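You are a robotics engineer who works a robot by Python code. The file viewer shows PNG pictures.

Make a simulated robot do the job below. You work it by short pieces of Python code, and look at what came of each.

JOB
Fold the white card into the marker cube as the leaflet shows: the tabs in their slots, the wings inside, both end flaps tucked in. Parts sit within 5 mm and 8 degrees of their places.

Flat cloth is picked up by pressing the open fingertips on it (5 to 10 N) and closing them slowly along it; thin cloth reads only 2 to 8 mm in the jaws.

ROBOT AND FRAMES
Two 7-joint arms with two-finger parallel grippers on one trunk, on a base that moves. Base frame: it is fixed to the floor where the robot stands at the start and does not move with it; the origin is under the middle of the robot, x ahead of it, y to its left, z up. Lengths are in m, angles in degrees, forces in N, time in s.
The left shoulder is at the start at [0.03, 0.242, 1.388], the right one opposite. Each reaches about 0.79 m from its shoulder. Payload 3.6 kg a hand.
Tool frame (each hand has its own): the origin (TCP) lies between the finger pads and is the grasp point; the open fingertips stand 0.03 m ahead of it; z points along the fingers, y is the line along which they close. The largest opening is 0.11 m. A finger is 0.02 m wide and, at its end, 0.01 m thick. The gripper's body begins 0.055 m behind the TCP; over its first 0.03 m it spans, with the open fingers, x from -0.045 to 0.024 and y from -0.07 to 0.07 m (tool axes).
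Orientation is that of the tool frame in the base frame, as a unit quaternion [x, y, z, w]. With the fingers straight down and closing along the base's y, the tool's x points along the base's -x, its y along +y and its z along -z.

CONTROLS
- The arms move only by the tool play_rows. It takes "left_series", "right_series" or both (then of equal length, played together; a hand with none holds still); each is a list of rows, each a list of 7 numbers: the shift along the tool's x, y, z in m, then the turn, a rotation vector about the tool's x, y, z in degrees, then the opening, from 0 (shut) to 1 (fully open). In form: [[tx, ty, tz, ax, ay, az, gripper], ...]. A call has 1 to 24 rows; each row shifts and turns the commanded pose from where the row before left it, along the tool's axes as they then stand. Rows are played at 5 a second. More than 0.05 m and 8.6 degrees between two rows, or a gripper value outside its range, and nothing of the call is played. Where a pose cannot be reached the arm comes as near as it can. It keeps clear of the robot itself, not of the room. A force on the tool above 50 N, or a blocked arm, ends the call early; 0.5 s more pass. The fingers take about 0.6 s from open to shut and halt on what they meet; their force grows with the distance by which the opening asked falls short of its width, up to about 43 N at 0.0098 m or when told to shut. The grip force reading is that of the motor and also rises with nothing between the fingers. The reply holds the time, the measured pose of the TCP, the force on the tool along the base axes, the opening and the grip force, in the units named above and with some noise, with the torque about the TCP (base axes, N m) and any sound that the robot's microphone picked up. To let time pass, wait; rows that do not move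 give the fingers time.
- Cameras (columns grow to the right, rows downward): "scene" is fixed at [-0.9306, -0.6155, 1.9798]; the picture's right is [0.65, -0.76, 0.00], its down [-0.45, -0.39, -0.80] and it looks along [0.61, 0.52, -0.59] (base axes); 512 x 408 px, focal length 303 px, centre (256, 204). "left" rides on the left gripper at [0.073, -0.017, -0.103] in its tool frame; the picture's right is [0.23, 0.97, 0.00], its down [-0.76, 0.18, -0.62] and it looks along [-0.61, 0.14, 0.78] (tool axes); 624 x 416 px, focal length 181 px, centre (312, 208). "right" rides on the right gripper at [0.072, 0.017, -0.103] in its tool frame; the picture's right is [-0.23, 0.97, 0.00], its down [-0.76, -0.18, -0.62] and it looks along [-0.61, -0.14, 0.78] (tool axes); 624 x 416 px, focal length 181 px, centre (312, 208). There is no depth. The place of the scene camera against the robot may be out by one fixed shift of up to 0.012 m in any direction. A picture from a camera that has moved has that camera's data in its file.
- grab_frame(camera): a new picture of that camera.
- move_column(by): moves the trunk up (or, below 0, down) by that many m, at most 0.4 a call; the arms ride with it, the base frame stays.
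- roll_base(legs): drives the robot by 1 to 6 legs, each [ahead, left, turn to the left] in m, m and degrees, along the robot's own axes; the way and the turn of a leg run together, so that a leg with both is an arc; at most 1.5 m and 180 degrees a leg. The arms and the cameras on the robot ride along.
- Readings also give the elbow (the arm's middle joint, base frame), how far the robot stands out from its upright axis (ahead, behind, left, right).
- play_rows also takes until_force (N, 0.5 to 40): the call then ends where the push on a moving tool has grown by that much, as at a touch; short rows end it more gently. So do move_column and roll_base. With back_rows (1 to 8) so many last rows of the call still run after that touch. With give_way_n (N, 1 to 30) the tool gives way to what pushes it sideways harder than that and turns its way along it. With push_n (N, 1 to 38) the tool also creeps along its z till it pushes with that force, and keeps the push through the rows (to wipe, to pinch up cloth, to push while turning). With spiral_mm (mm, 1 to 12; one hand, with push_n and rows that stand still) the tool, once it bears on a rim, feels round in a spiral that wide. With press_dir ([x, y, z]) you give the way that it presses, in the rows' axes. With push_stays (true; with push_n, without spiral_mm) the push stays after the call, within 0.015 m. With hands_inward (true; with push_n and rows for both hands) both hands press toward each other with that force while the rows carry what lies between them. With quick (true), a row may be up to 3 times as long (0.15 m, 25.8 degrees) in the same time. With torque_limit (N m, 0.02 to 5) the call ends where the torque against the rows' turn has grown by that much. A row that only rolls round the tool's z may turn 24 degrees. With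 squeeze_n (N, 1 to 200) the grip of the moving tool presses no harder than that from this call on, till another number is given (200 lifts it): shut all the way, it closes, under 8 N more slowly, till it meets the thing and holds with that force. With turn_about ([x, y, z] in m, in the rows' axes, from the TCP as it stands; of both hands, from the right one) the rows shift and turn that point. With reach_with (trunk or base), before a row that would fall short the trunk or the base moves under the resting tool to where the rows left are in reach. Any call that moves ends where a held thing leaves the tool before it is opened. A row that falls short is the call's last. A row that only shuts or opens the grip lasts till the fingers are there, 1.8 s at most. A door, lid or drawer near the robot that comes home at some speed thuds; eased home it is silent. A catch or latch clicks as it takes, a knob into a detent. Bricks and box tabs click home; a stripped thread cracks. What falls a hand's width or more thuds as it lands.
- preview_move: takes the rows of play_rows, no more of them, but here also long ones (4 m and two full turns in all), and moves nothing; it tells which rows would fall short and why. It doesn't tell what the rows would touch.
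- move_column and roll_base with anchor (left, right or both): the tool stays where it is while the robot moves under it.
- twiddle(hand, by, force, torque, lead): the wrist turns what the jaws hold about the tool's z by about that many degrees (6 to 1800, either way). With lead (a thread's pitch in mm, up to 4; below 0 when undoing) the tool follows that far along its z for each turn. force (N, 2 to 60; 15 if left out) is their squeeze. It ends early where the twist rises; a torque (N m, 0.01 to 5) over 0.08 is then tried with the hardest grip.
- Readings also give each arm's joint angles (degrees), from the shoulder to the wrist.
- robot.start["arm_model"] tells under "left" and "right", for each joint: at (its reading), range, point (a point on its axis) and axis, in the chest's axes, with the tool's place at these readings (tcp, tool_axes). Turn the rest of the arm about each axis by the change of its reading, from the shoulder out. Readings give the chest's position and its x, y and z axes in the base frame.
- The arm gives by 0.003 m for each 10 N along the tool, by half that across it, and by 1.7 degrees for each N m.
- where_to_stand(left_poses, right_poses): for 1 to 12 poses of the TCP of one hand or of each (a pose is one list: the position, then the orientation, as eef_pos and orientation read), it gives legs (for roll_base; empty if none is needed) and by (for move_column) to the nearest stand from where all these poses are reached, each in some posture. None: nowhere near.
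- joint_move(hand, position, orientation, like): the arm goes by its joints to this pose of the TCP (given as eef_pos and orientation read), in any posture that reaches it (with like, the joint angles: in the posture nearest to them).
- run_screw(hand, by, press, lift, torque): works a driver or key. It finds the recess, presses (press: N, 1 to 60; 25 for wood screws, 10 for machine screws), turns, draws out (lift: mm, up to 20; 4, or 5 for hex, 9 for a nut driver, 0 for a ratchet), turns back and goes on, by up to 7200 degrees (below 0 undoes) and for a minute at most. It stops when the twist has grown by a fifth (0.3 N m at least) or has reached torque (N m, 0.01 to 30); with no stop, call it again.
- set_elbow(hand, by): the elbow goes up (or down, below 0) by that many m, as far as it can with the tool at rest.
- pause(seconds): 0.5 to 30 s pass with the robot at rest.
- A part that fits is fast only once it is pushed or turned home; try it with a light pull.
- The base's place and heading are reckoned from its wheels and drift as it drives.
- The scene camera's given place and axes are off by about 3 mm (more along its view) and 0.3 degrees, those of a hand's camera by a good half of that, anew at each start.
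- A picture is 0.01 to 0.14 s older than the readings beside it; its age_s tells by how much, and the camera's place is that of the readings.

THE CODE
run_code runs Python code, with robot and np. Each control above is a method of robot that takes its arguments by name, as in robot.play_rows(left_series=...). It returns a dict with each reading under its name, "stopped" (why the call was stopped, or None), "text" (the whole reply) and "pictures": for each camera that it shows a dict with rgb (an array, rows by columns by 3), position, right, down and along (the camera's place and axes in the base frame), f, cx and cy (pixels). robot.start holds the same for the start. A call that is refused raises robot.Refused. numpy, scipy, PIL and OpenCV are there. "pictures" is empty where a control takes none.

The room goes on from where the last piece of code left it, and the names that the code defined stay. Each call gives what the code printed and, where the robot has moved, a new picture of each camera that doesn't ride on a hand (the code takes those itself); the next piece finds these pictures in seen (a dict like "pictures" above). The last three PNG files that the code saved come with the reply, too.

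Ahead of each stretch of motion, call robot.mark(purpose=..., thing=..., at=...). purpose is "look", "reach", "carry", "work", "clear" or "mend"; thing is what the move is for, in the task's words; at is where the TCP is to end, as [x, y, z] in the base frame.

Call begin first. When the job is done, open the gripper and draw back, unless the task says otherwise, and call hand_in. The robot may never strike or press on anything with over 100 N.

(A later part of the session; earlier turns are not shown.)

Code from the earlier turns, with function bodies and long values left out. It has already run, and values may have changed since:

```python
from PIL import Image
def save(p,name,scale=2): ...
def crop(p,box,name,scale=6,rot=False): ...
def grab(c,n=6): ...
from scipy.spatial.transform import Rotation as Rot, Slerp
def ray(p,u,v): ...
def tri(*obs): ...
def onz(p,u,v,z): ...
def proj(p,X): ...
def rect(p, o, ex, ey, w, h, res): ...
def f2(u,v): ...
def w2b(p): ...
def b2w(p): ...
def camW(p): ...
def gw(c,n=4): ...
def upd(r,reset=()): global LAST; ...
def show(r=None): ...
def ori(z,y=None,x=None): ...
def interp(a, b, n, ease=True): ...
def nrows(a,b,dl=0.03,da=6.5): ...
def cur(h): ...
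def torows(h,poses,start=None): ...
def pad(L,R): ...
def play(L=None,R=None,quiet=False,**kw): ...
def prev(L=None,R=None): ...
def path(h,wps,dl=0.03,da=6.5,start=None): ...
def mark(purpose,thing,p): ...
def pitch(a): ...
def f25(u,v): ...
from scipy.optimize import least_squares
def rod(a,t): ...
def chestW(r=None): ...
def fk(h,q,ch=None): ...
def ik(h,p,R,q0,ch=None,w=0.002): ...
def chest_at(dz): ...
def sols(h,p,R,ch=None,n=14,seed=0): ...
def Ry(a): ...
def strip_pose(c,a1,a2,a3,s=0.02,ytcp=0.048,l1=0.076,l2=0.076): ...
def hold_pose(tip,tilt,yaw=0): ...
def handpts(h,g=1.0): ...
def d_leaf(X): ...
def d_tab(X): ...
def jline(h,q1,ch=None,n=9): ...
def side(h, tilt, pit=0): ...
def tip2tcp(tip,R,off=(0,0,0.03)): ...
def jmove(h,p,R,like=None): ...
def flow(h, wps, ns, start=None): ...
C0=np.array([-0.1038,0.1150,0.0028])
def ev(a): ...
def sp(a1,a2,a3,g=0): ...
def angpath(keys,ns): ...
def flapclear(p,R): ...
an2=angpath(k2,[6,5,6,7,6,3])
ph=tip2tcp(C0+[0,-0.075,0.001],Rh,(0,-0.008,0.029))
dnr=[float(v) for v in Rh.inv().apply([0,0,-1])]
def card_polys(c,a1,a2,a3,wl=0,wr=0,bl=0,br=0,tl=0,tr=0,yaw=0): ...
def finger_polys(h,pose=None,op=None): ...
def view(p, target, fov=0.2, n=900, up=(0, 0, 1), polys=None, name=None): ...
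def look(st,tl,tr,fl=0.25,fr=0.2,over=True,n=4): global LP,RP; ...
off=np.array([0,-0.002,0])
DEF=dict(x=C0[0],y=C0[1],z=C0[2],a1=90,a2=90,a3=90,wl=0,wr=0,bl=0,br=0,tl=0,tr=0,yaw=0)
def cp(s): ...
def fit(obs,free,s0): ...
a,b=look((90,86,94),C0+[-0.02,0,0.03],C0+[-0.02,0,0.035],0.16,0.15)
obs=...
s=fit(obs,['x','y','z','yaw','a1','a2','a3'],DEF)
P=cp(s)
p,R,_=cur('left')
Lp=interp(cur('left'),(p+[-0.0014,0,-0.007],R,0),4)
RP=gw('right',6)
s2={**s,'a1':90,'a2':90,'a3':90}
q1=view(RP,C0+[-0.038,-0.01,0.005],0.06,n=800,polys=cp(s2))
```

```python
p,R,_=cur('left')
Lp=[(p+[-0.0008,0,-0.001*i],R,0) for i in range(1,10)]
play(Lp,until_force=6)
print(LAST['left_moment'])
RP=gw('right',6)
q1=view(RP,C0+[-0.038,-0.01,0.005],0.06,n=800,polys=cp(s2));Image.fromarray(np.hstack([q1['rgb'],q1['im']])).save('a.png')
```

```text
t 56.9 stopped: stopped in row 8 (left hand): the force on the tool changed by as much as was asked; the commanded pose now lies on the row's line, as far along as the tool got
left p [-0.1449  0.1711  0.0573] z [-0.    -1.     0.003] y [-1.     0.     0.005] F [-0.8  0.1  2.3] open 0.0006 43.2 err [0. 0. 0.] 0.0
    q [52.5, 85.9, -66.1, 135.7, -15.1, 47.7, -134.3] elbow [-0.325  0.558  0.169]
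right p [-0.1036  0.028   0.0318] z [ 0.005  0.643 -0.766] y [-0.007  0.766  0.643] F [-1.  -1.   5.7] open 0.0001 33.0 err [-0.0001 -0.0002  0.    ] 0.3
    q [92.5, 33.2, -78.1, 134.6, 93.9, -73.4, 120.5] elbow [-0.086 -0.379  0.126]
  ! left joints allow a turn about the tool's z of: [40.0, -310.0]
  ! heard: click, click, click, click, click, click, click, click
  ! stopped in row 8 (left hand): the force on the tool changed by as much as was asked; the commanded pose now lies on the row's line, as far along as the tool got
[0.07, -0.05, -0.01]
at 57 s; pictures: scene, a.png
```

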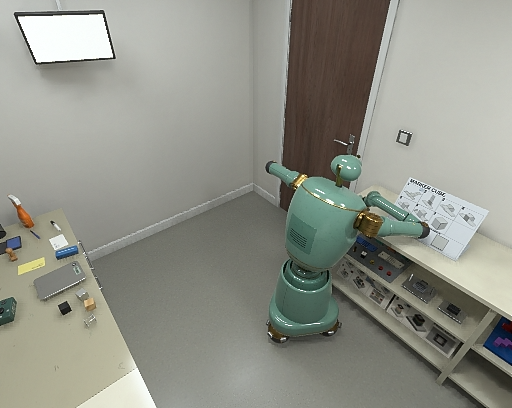

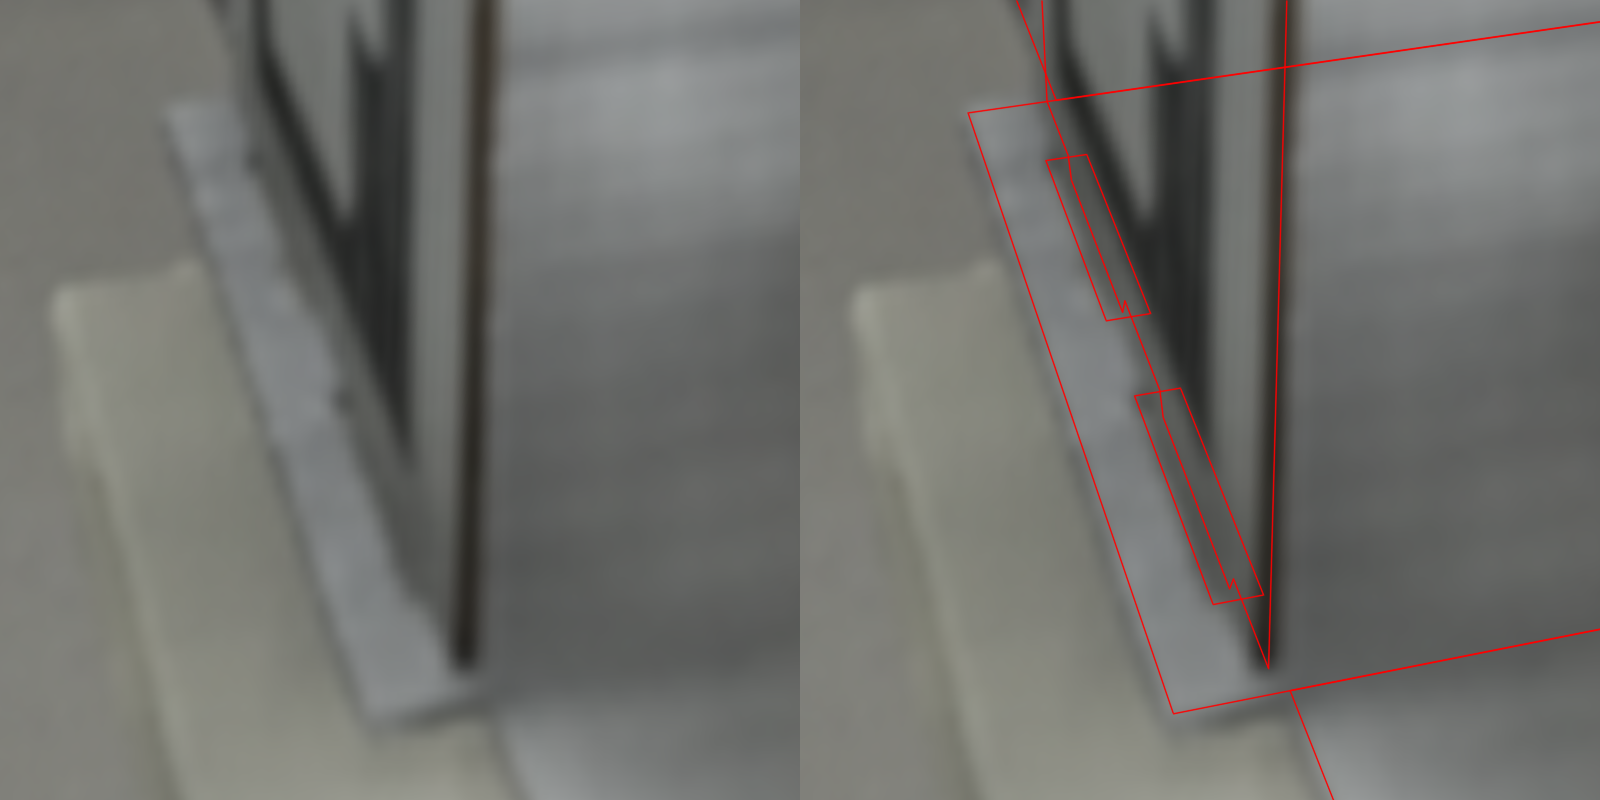

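```python
p,R,_=cur('left');pseat=p.copy()
Lp=[(p+[0,0,0.0007*i],R,0) for i in range(1,4)]
Lp+= [Lp[-1]]*3
play(Lp)
print(LAST['left_moment'])
RP=gw('right',6)
q2=view(RP,C0+[-0.038,-0.01,0.005],0.06,n=800,polys=cp(s2));Image.fromarray(np.hstack([q2['rgb'],q2['im']])).save('a.png')
```

```text
t 58.1 stopped: None
left p [-0.1439  0.1715  0.0568] z [ 0.002 -1.    -0.005] y [-1.    -0.002  0.003] F [ 1.2 -0.5 -3.6] open 0.0006 42.6 err [ 0.001   0.0004 -0.0026] 0.5
    q [52.8, 86.1, -65.9, 136.0, -15.5, 47.3, -133.3] elbow [-0.322  0.561  0.169]
right p [-0.1035  0.0281  0.0319] z [ 0.005  0.643 -0.766] y [-0.007  0.766  0.643] F [ 0.1 -0.8  7.4] open 0.0001 33.9 err [ 0.     -0.0002  0.0001] 0.3
    q [92.5, 33.2, -78.1, 134.6, 93.9, -73.4, 120.6] elbow [-0.085 -0.378  0.127]
  ! left_mean force: [0.19, -0.16, -3.07]
  ! right_mean force: [-0.49, -0.26, 6.61]
  ! left joints allow a turn about the tool's z of: [40.0, -310.0]
[0.25, -0.02, 0.05]
at 58 s; pictures: scene, a.png
```

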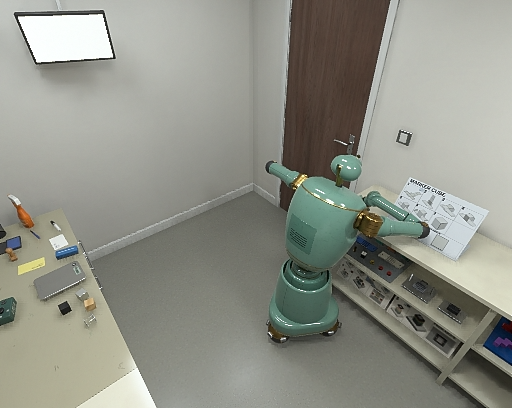

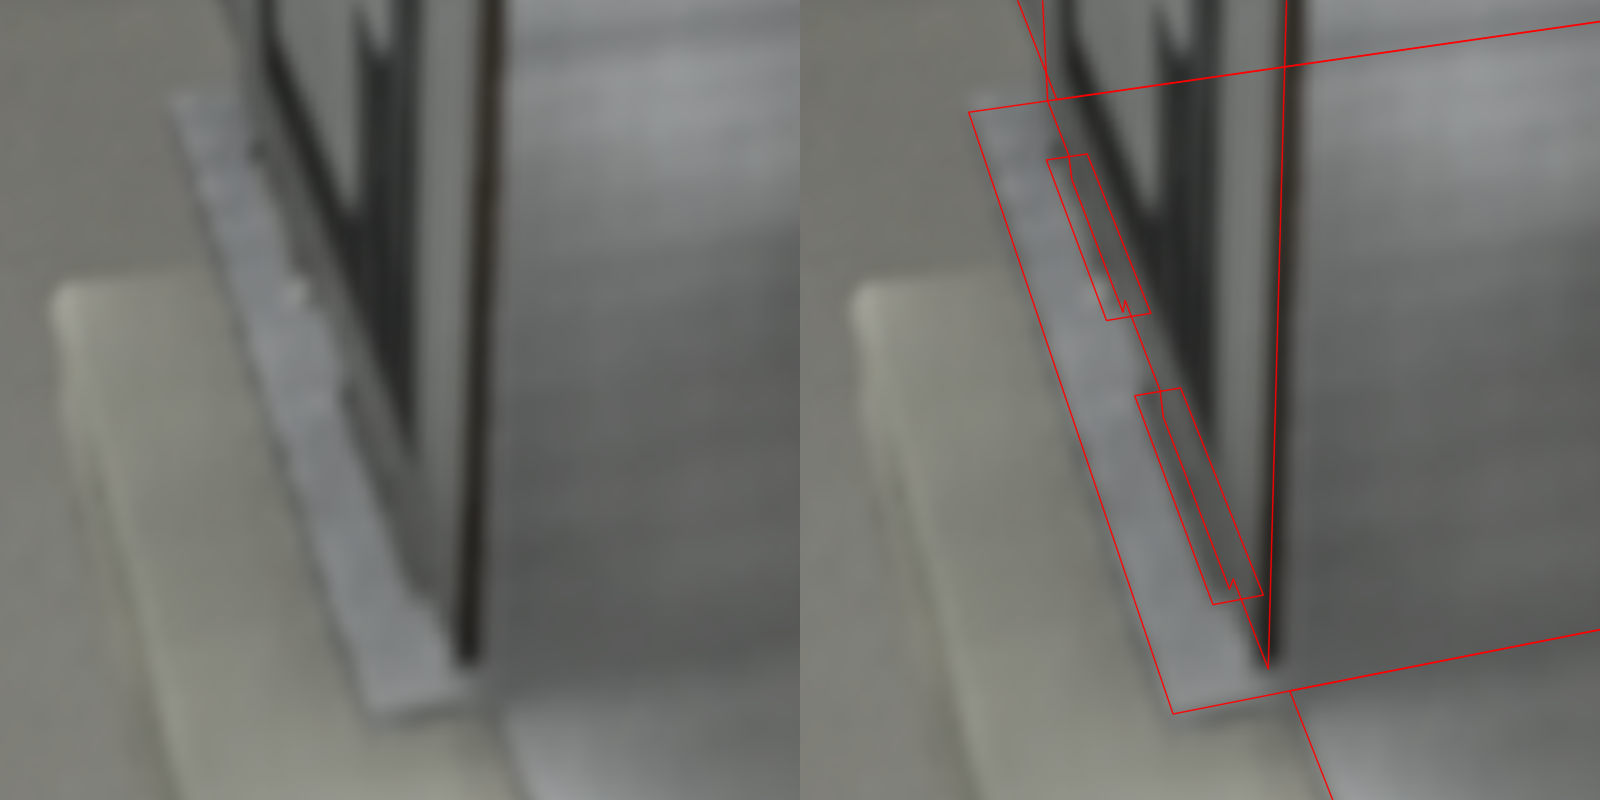

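```python
p,R,_=cur('left');p=p+[0,0,-0.0012]
mark("clear","panel 3",p+[0,0.02,0])
play([(p,R,0),(p,R,0.25),(p+[0,0.008,0],R,0.25),(p+[0,0.020,0.003],R,0.25)])
a,b=look((90,90,90),C0+[0,0.02,0.04],C0+[0,-0.01,0.035],0.17,0.17)
```

```text
t 59.5 stopped: None
left p [-0.1435  0.1899  0.0602] z [-0.    -1.     0.002] y [-1.     0.     0.011] F [-0.2  0.2 -0.6] open 0.0278 0.1 err [ 0.0015 -0.0013 -0.001 ] 0.4
    q [52.1, 89.2, -65.4, 134.3, -14.6, 52.9, -136.7] elbow [-0.333  0.566  0.183]
right p [-0.1035  0.0281  0.0317] z [ 0.005  0.643 -0.766] y [-0.005  0.766  0.643] F [ 0.9 -1.3  7. ] open 0.0001 33.5 err [ 0.     -0.0002 -0.0001] 0.2
    q [92.5, 33.2, -78.1, 134.6, 93.9, -73.4, 120.5] elbow [-0.086 -0.378  0.121]
  ! left joints allow a turn about the tool's z of: [30.0, -310.0]
at 60 s; pictures: scene, a.png, b.png
```

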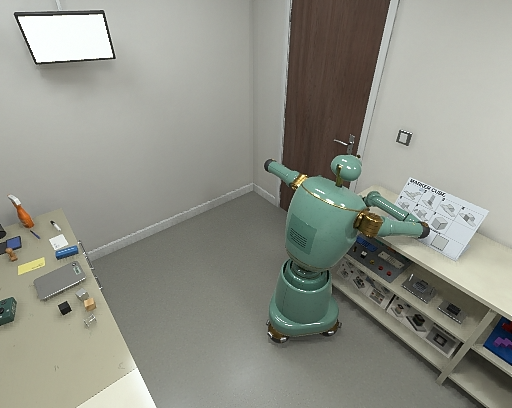

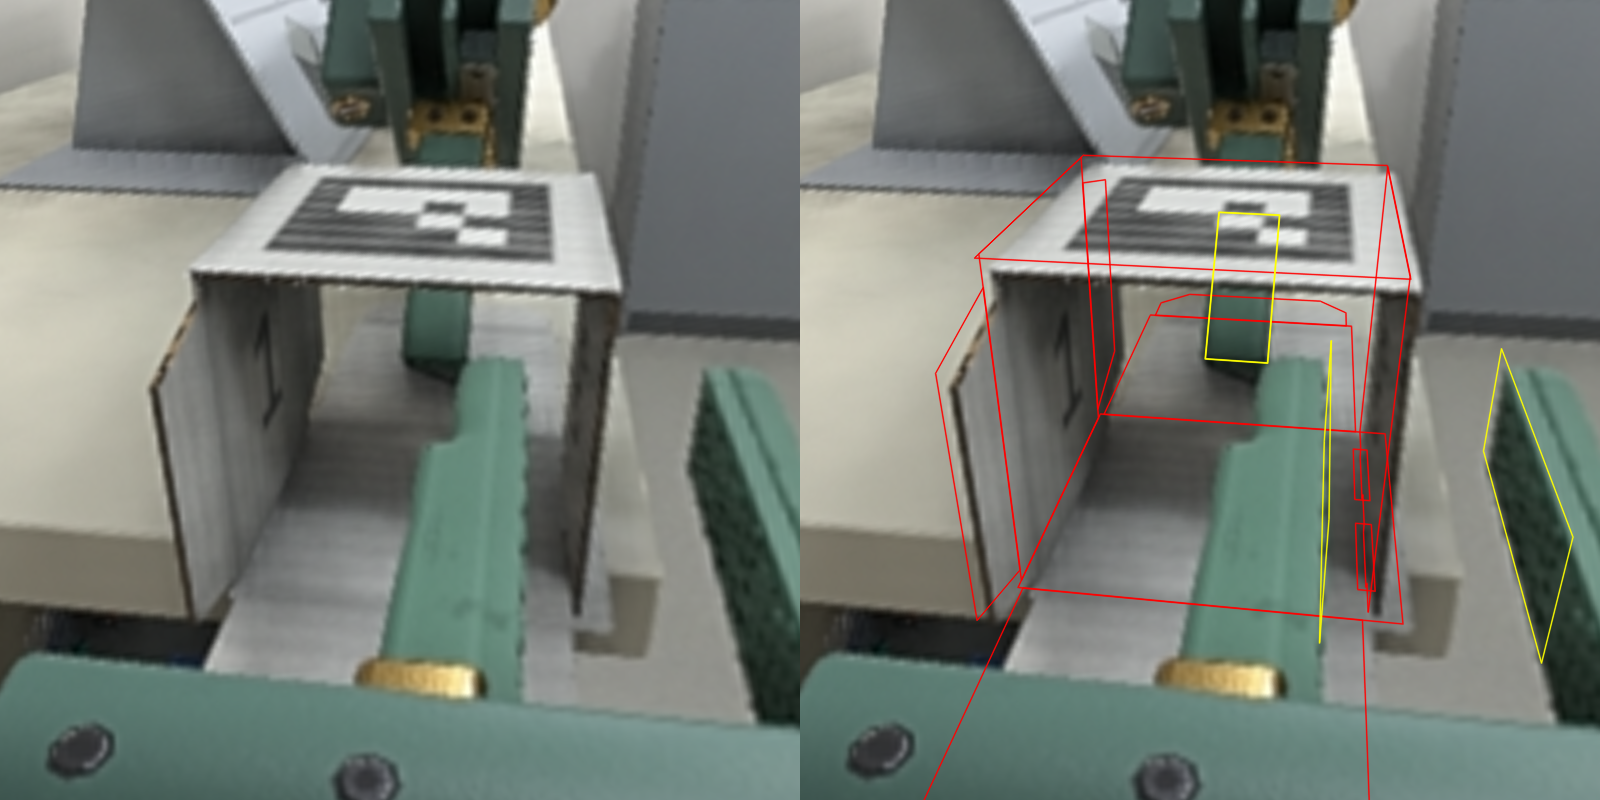

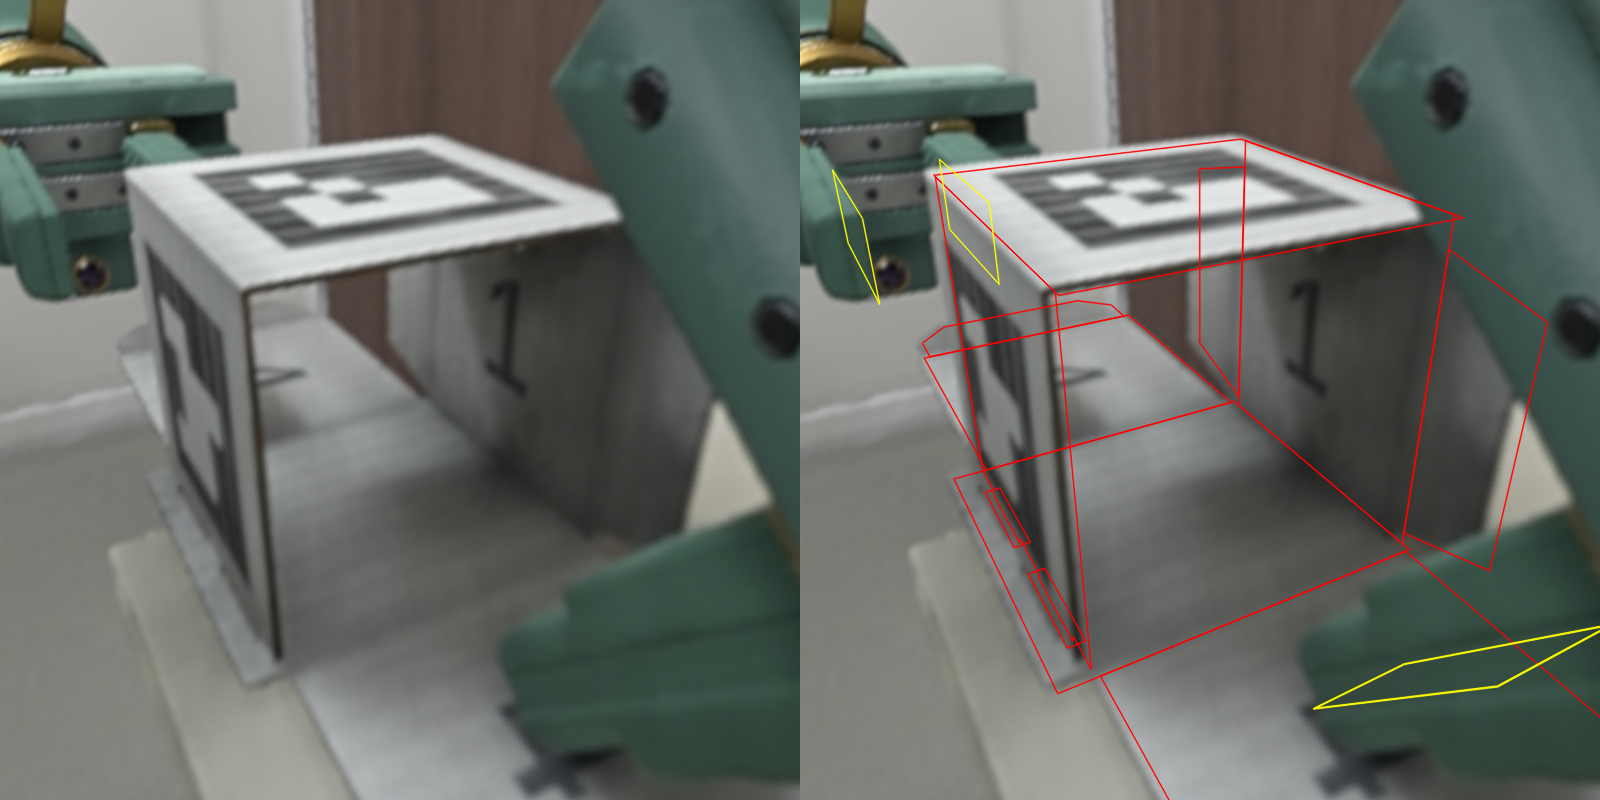

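```python
obs=[(a,'2',0,192,271),(a,'2',1,622,293),(a,'2',2,595,175),(a,'2',3,294,166),(a,'3',1,577,615),(a,'base',1,613,629),(a,'w1',2,152,390),(a,'base',0,231,596)]
sL=fit(obs,['x','y','z','yaw'],DEF)
obs=[(b,'2',0,438,134),(b,'2',1,126,173),(b,'2',2,244,293),(b,'3',10,279,659),(b,'base',2,248,686),(b,'base',1,148,477),(b,'base',0,424,397)]
sR=fit(obs,['x','y','z','yaw'],DEF)
CL=np.array([-0.1058,0.1150,0.002])
Rw=ori([0,-1,0],x=[0,0,1])
def wl(x,y,z=0.056,g=0): return (CL+[x,y+0.03,z],Rw,g)
mark("work","right end flap (hold the card down)",ph)
play(None,[cur('right')]*3,push_n=11,press_dir=dnr,push_stays=True,quiet=True)
Lp=flow('left',[wl(0.0,0.067,0.058),wl(0.052,0.069,0.058),wl(0.058,0.051)],[3,4,3])
mark("reach","left wing",Lp[-1][0]);play(Lp,quiet=True)
Lp=flow('left',[wl(0.040,0.047),wl(0.028,0.0410),wl(0.012,0.0385)],[4,3,3])
mark("work","left wing",Lp[-1][0]);play(Lp)
C0=CL.copy()
a,b=look((90,90,90,dict(wl=88)),C0+[0.02,0.03,0.04],C0+[0,0.02,0.035],0.12,0.12)
```

```text
{'x': -0.106, 'y': 0.1138, 'z': -0.0001, 'yaw': 0.273} res [-1.  1.  0. -0. -1.  1. -2. -0.  1.  3. -1.  1.  3. -3. -0. -1.]
{'x': -0.1048, 'y': 0.1174, 'z': 0.0028, 'yaw': -0.217} res [-5.  3.  1. -0.  0. -3.  1.  3. -1. -0. -0. -3.  4.  1.]
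t 65.1 stopped: None
left p [-0.0936  0.1834  0.0578] z [-0.003 -1.    -0.004] y [-1.     0.003 -0.002] F [1.  0.2 1. ] open 0.0 33.8 err [ 0.0002 -0.0001 -0.0002] 0.3
    q [54.1, 79.9, -60.2, 126.0, -21.6, 53.4, -125.8] elbow [-0.301  0.553  0.148]
right p [-0.103   0.0269  0.0311] z [ 0.002  0.643 -0.766] y [-0.008  0.766  0.643] F [-2.2 -0.8 10.9] open 0.0001 32.9 err [ 0.0008 -0.001  -0.0011] 0.4
    q [92.2, 33.3, -78.1, 134.7, 93.8, -73.2, 120.2] elbow [-0.089 -0.376  0.122]
  ! left joints allow a turn about the tool's z of: [50.0, -310.0]
at 65 s; pictures: scene, a.png, b.png
```

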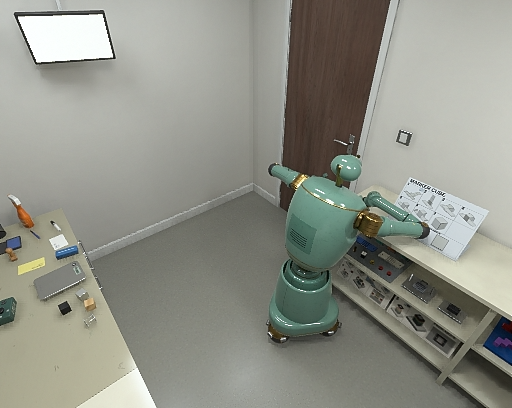

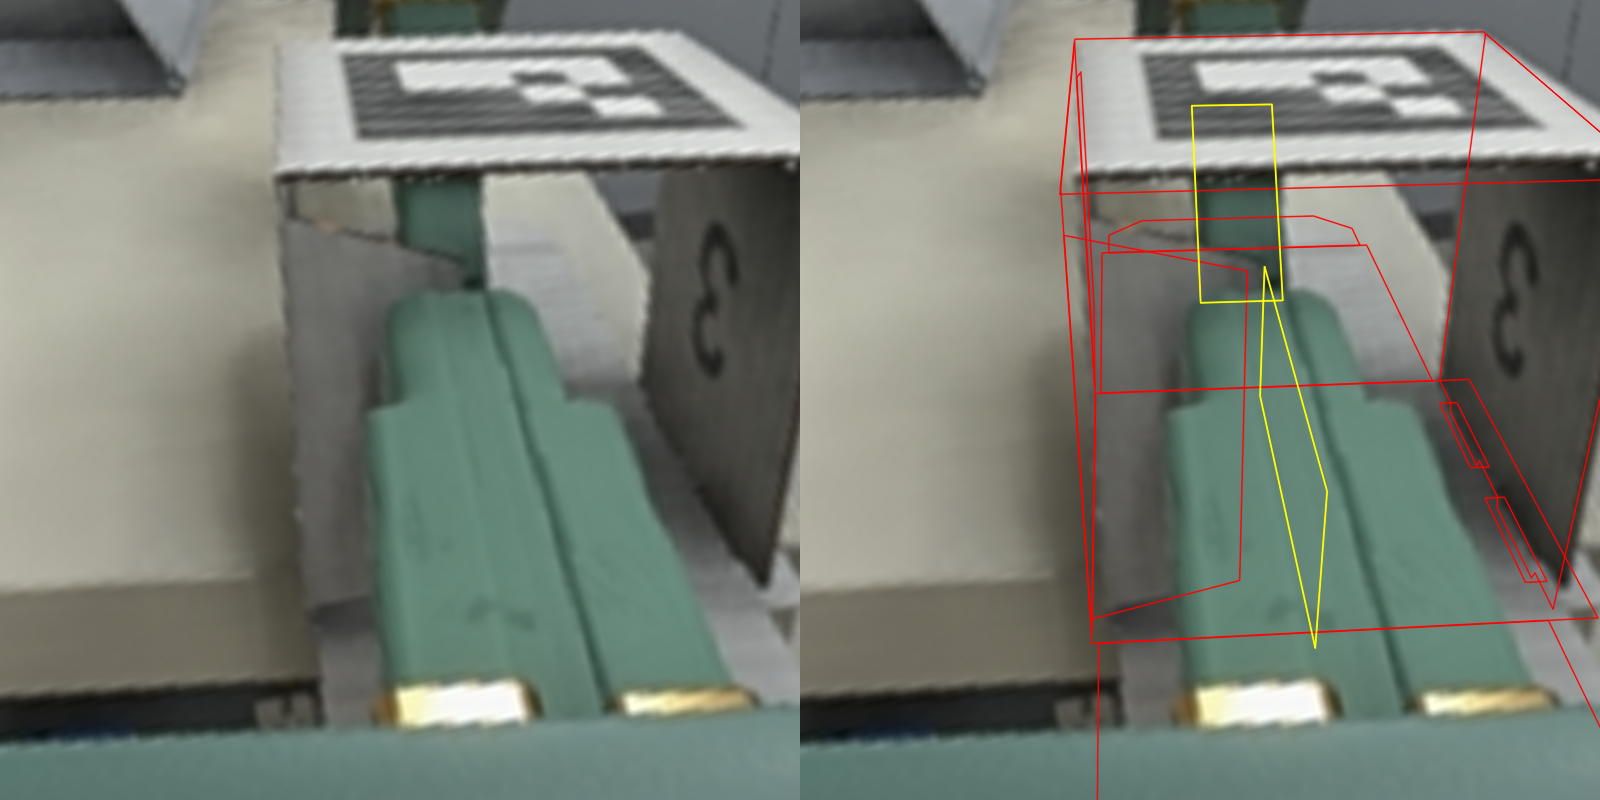

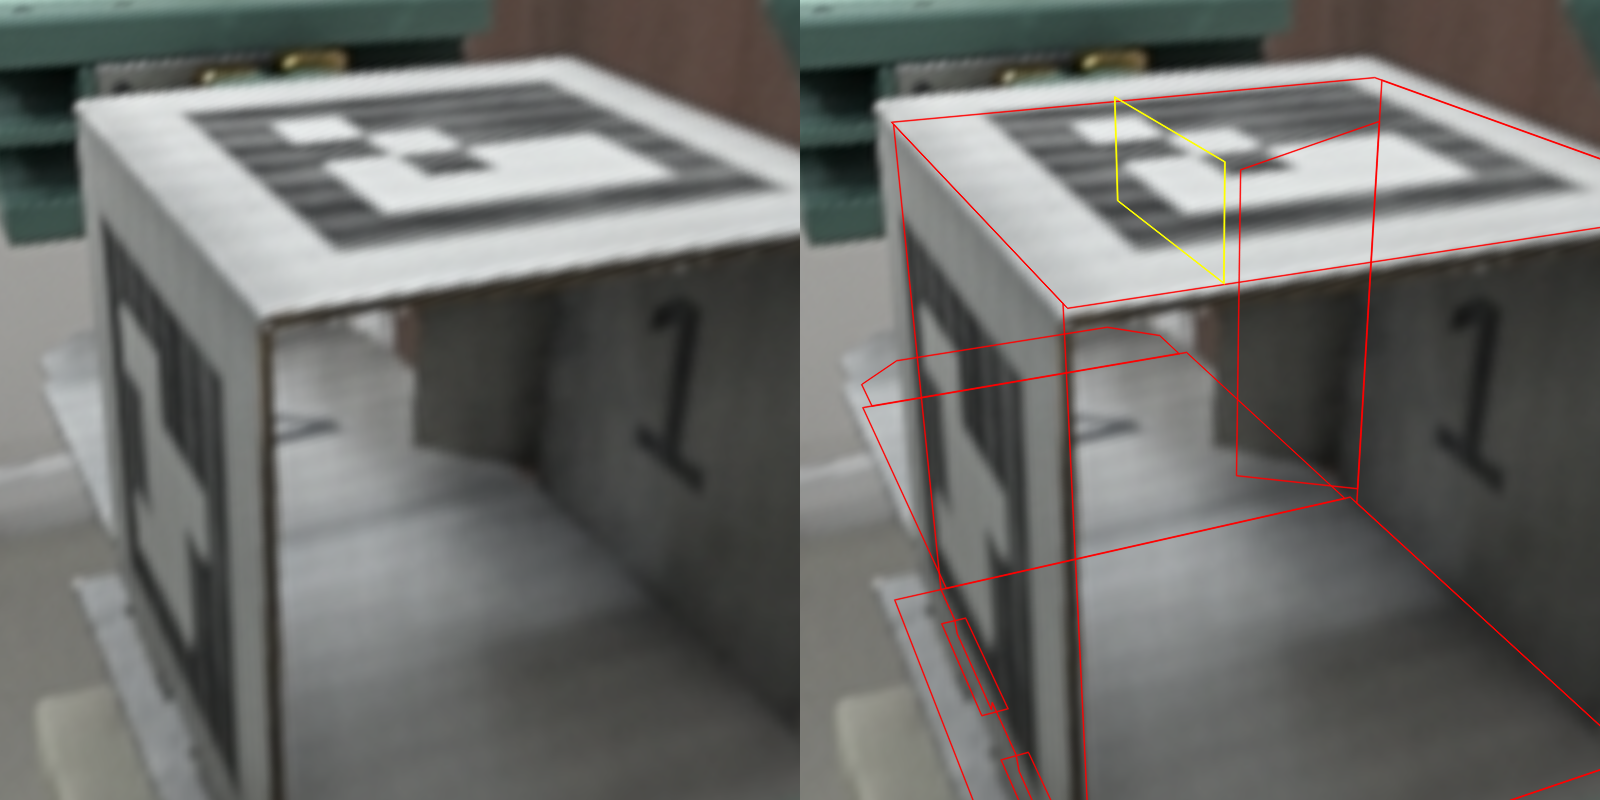

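```python
DEF.update(roll=0,x=C0[0],y=C0[1],z=C0[2])
def cp(s):
    s=dict(s);c=np.array([s.pop('x'),s.pop('y'),s.pop('z')]);ro=s.pop('roll',0);yaw=s.pop('yaw');pi=s.pop('pit',0)
    Rr=Rot.from_euler('xyz',[ro,pi,yaw],degrees=True)
    return {k:Rr.apply(v)+c for k,v in card_polys(np.zeros(3),**s).items()}
def look(s,tl,tr,fl=0.15,fr=0.15,n=4,sr=None):
    global LP,RP
    LP=gw('left',n);RP=gw('right',n)
    fp={**finger_polys('left'),**finger_polys('right')}
    a=view(LP,tl,fl,polys={**cp(s),**fp},n=800);b=view(RP,tr,fr,polys={**cp(sr or s),**fp},n=800)
    for q,nm in ((a,'a.png'),(b,'b.png')): Image.fromarray(np.hstack([q['rgb'],q['im']])).save(nm)
    return a,b
play(interp(cur('left'),wl(0.012,0.0365,0.0525),3))
s={**DEF,'wl':90,'x':-0.1068,'yaw':1}
a,b=look(s,C0+[0.01,0.03,0.04],C0+[0,0.02,0.035],0.13,0.13)
```

```text
t 66.0 stopped: None
left p [-0.0935  0.1815  0.0553] z [-0.    -1.    -0.003] y [-1.     0.    -0.001] F [-0.8  0.5 -0.4] open 0.0 33.6 err [0.0003 0.     0.0008] 0.2
    q [53.9, 79.3, -60.4, 125.7, -22.0, 53.2, -125.8] elbow [-0.303  0.555  0.142]
right p [-0.103   0.0269  0.0312] z [ 0.003  0.643 -0.766] y [-0.006  0.766  0.643] F [-1.3 -0.6 11.2] open 0.0001 33.1 err [ 0.0008 -0.001  -0.001 ] 0.3
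    q [92.2, 33.3, -78.1, 134.7, 93.7, -73.2, 120.2] elbow [-0.089 -0.376  0.122]
  ! left joints allow a turn about the tool's z of: [50.0, -310.0]
at 66 s; pictures: scene, a.png, b.png
```

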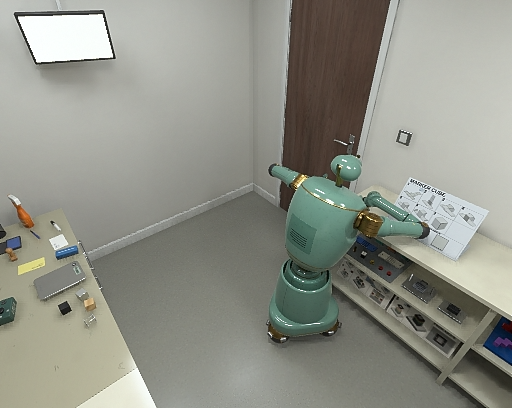

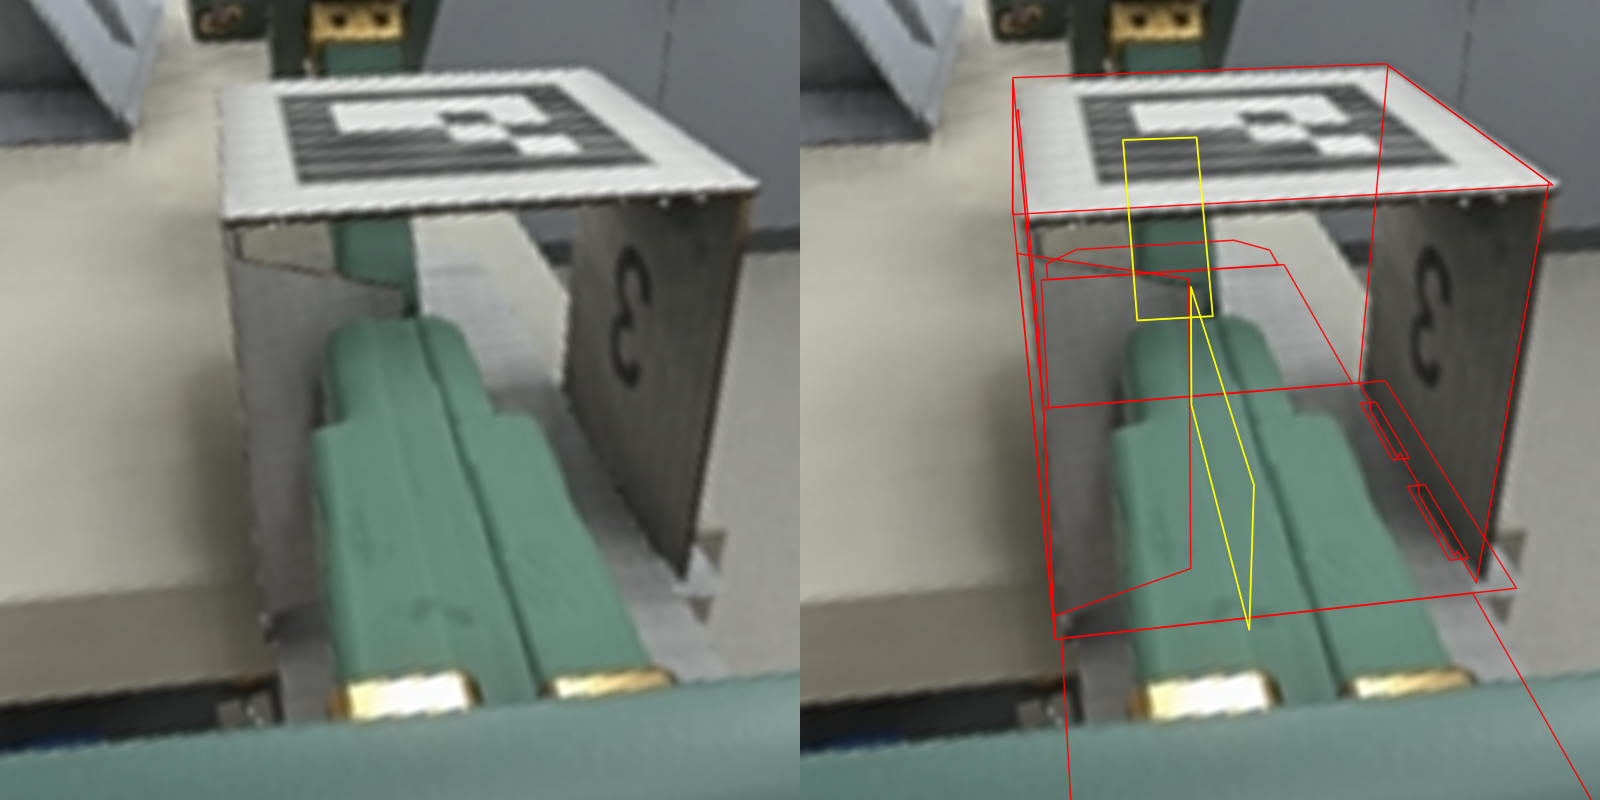

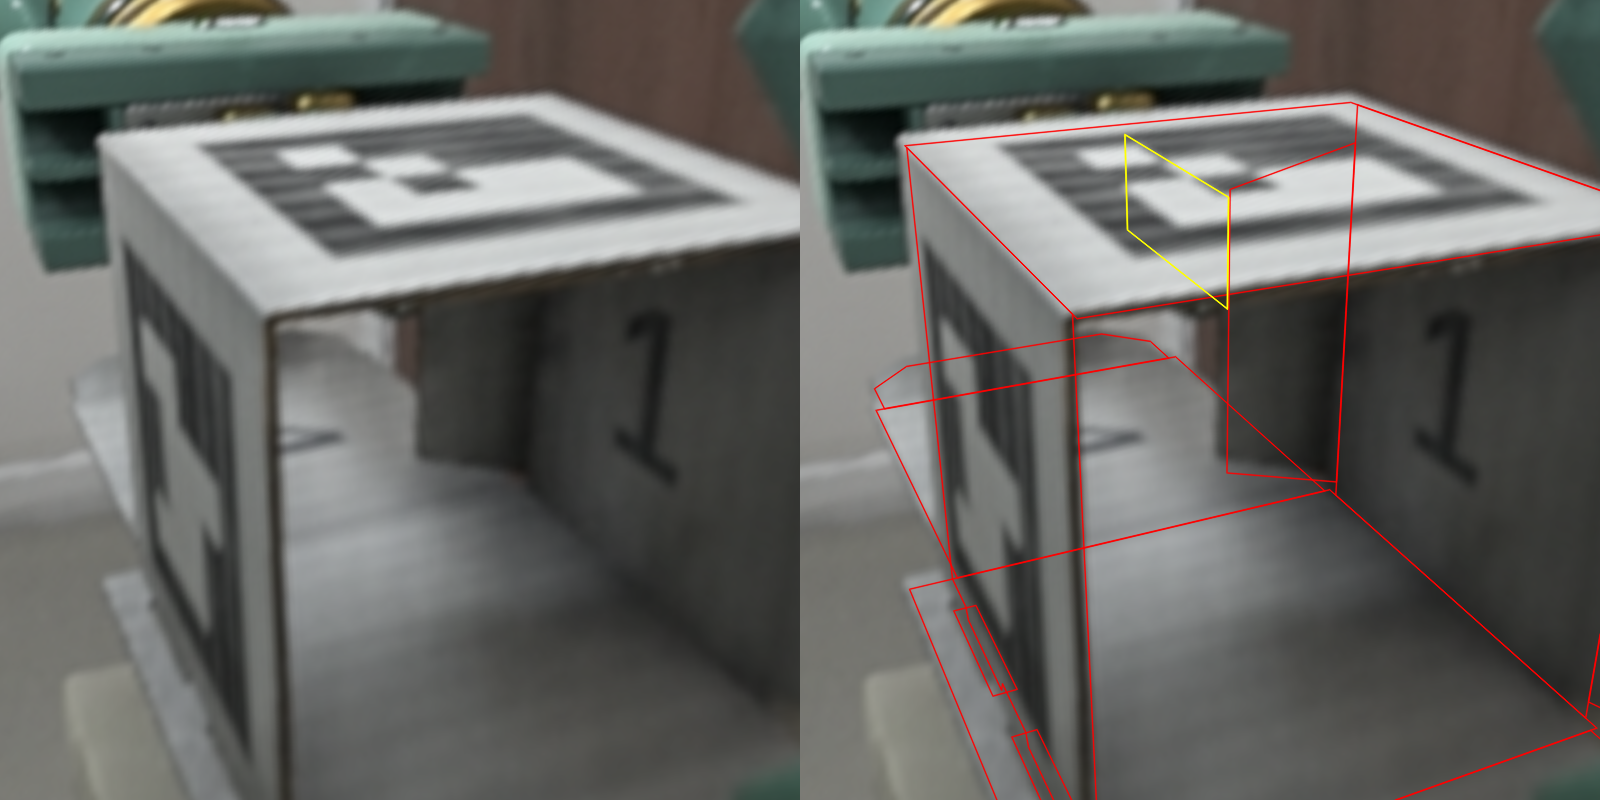

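```python
a0,b0=a,b
mark("clear","left wing",wl(0.008,0.056,0.06)[0])
play(interp(cur('left'),wl(0.008,0.056,0.06),3))
a,b=look(s,C0+[0.01,0.03,0.04],C0+[0,0.02,0.035],0.13,0.13)
```

```text
t 67.0 stopped: None
left p [-0.0967  0.1994  0.0609] z [-0.002 -1.    -0.003] y [-1.     0.002 -0.001] F [-0.  -0.5  1.2] open 0.0 33.0 err [ 0.0011 -0.0016 -0.0011] 0.2
    q [53.0, 83.2, -59.3, 125.6, -20.4, 57.2, -128.8] elbow [-0.313  0.557  0.159]
right p [-0.103   0.0269  0.0311] z [ 0.002  0.646 -0.764] y [-0.006  0.764  0.646] F [-1.1 -0.7 10.8] open 0.0001 33.5 err [ 0.0008 -0.001  -0.0011] 0.4
    q [92.2, 33.3, -78.1, 134.7, 93.7, -73.2, 120.3] elbow [-0.089 -0.376  0.122]
  ! left joints allow a turn about the tool's z of: [40.0, -300.0]
at 67 s; pictures: scene, a.png, b.png
```

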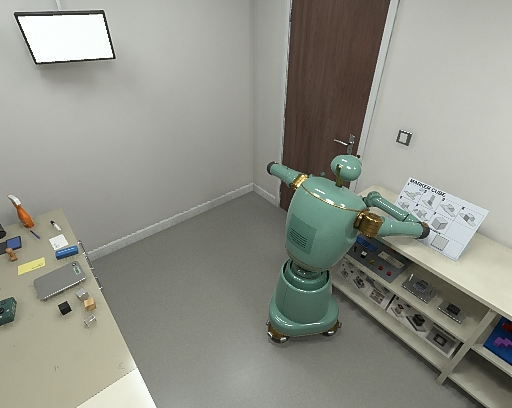

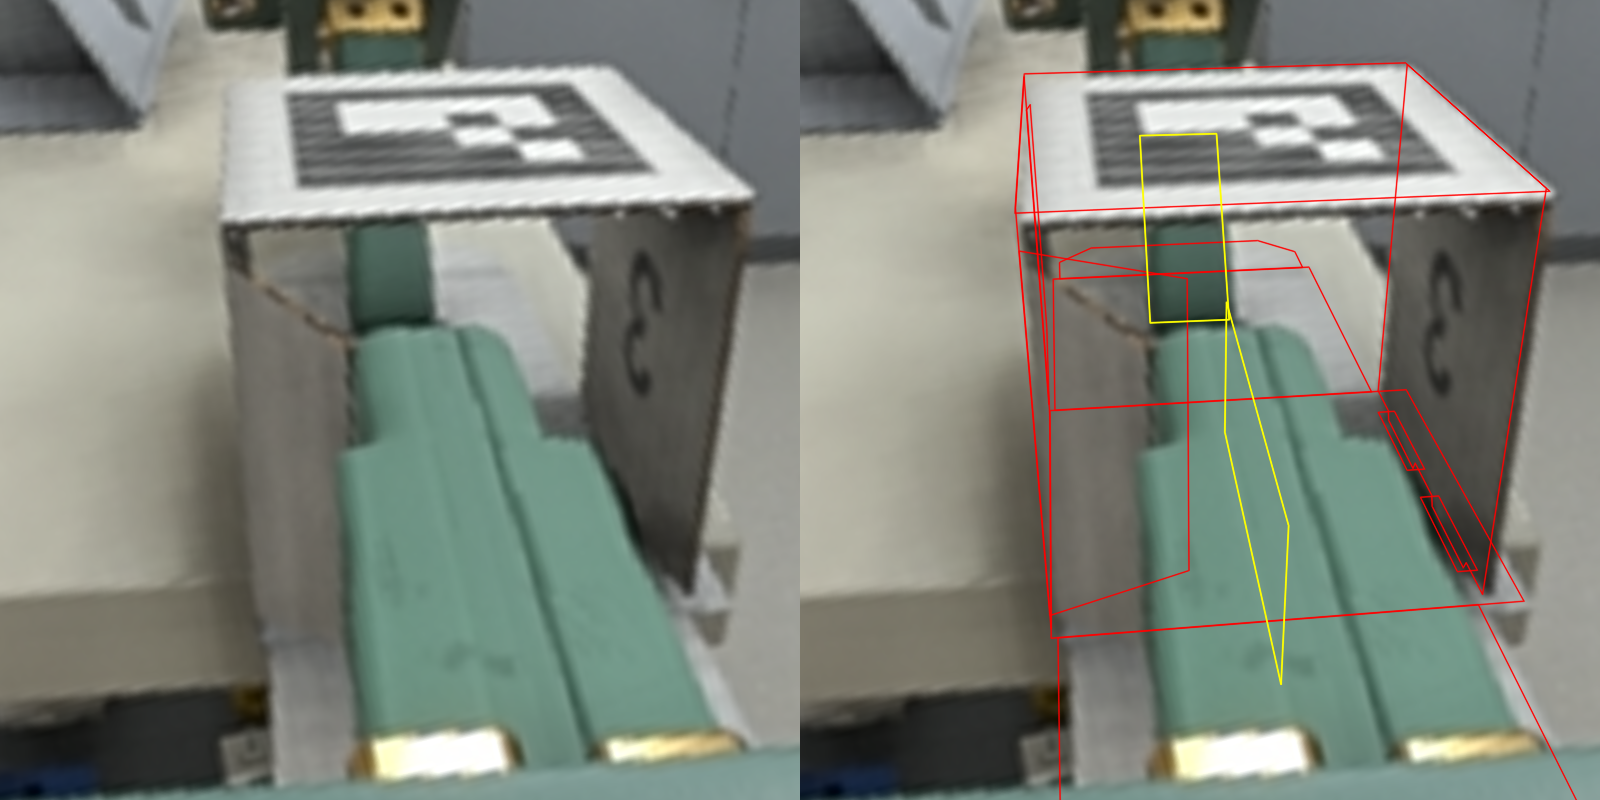

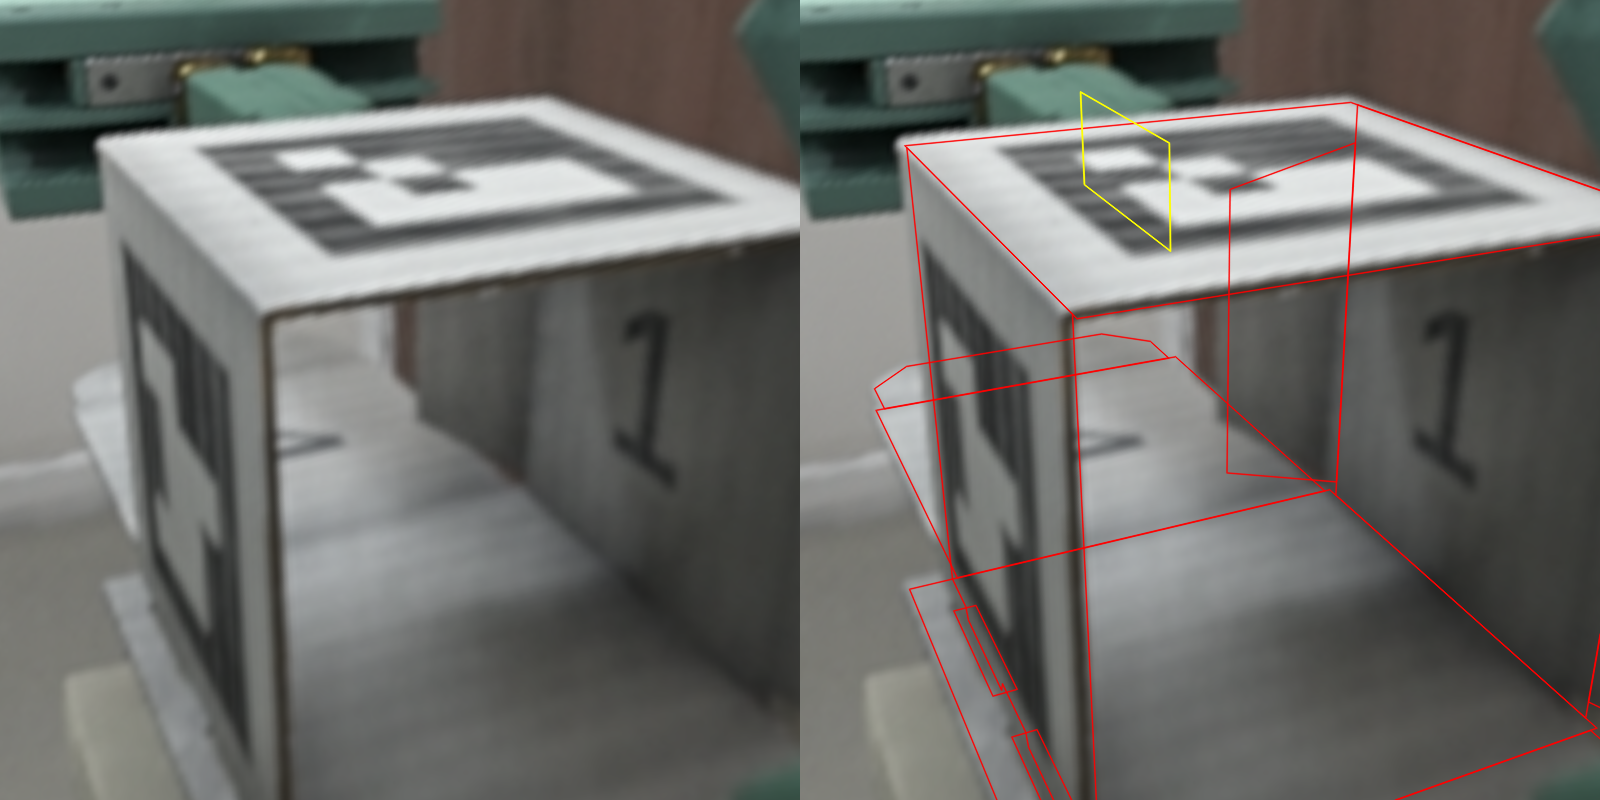

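```python
def fitw(q,pts,wp):
    ob=[(q,'2',i,*p) for i,p in enumerate(pts[:4])]+[(q,'3',1,*pts[4]),(q,'base',0,*pts[5])]
    s=fit(ob,['x','y','z','yaw','roll'],DEF)
    return fit([(q,'w1',2,*wp)],['wl'],{**s,'wl':70})
fitw(a0,[(223,218),(761,187),(592,67),(217,83),(684,577),(272,642)],(404,289))
s=fitw(a,[(221,221),(755,197),(610,67),(228,81),(692,594),(266,645)],(350,346))
print(cp(s)['w1'])
```

```text
{'x': -0.1084, 'y': 0.1146, 'z': 0.0012, 'yaw': 1.7131, 'roll': 0.1379} res [ 5. -0.  0. -1. -3. -0.  2. -1. -0.  4. -5. -1.]
{'wl': 83.5012} res [-0.  0.]
{'x': -0.108, 'y': 0.1151, 'z': 0.0009, 'yaw': 1.5619, 'roll': 0.1104} res [ 6. -1.  2. -1. -2.  1.  0. -1. -3.  3. -6. -1.]
{'wl': 39.6326} res [-1. -1.]
[[-0.0707  0.1524  0.0039]
 [-0.0866  0.1705  0.0115]
 [-0.0866  0.1704  0.0655]
 [-0.0707  0.1523  0.0709]]
at 67 s; pictures: none, as the robot has not moved
```

```python
CL=np.array([-0.108,0.1150,0.0015]);YW=Rot.from_euler('z',1.6,degrees=True)
def wl(x,y,z=0.056,g=0): return (CL+YW.apply([x,y+0.03,z]),YW*Rw,g)
Lp=flow('left',[wl(0.012,0.063,0.060),wl(0.028,0.061,0.060),wl(0.025,0.049,0.059),wl(0.018,0.041,0.058),wl(0.011,0.035,0.056),wl(0.012,0.028,0.0545),wl(0.016,0.021,0.053)],[1,2,2,2,2,2,3])
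mark("work","left wing",Lp[-1][0]);play(Lp+[Lp[-1]]*2)
C0=CL.copy()
a,b=look({**s,'wl':135},C0+[0.01,0.03,0.04],C0+[0,0.02,0.035],0.13,0.13)
```

```text
t 70.2 stopped: None
left p [-0.0926  0.1645  0.0537] z [ 0.025 -1.    -0.002] y [-1.    -0.025 -0.002] F [-0.8  1.5  1. ] open 0.0 32.4 err [ 0.0008 -0.0019 -0.0008] 0.2
    q [56.1, 77.7, -63.3, 127.7, -20.3, 47.3, -124.5] elbow [-0.297  0.55   0.14 ]
right p [-0.1028  0.027   0.0311] z [ 0.002  0.646 -0.764] y [-0.008  0.764  0.646] F [-0.8 -0.2 11.2] open 0.0001 33.5 err [ 0.001  -0.0009 -0.0011] 0.4
    q [92.0, 33.3, -78.2, 134.6, 93.5, -73.1, 120.1] elbow [-0.091 -0.377  0.12 ]
  ! left_mean force: [-0.4, 1.08, 0.15]
  ! right_mean force: [-0.87, -0.38, 10.59]
  ! left joints allow a turn about the tool's z of: [80.0, -310.0]
at 70 s; pictures: scene, a.png, b.png
```

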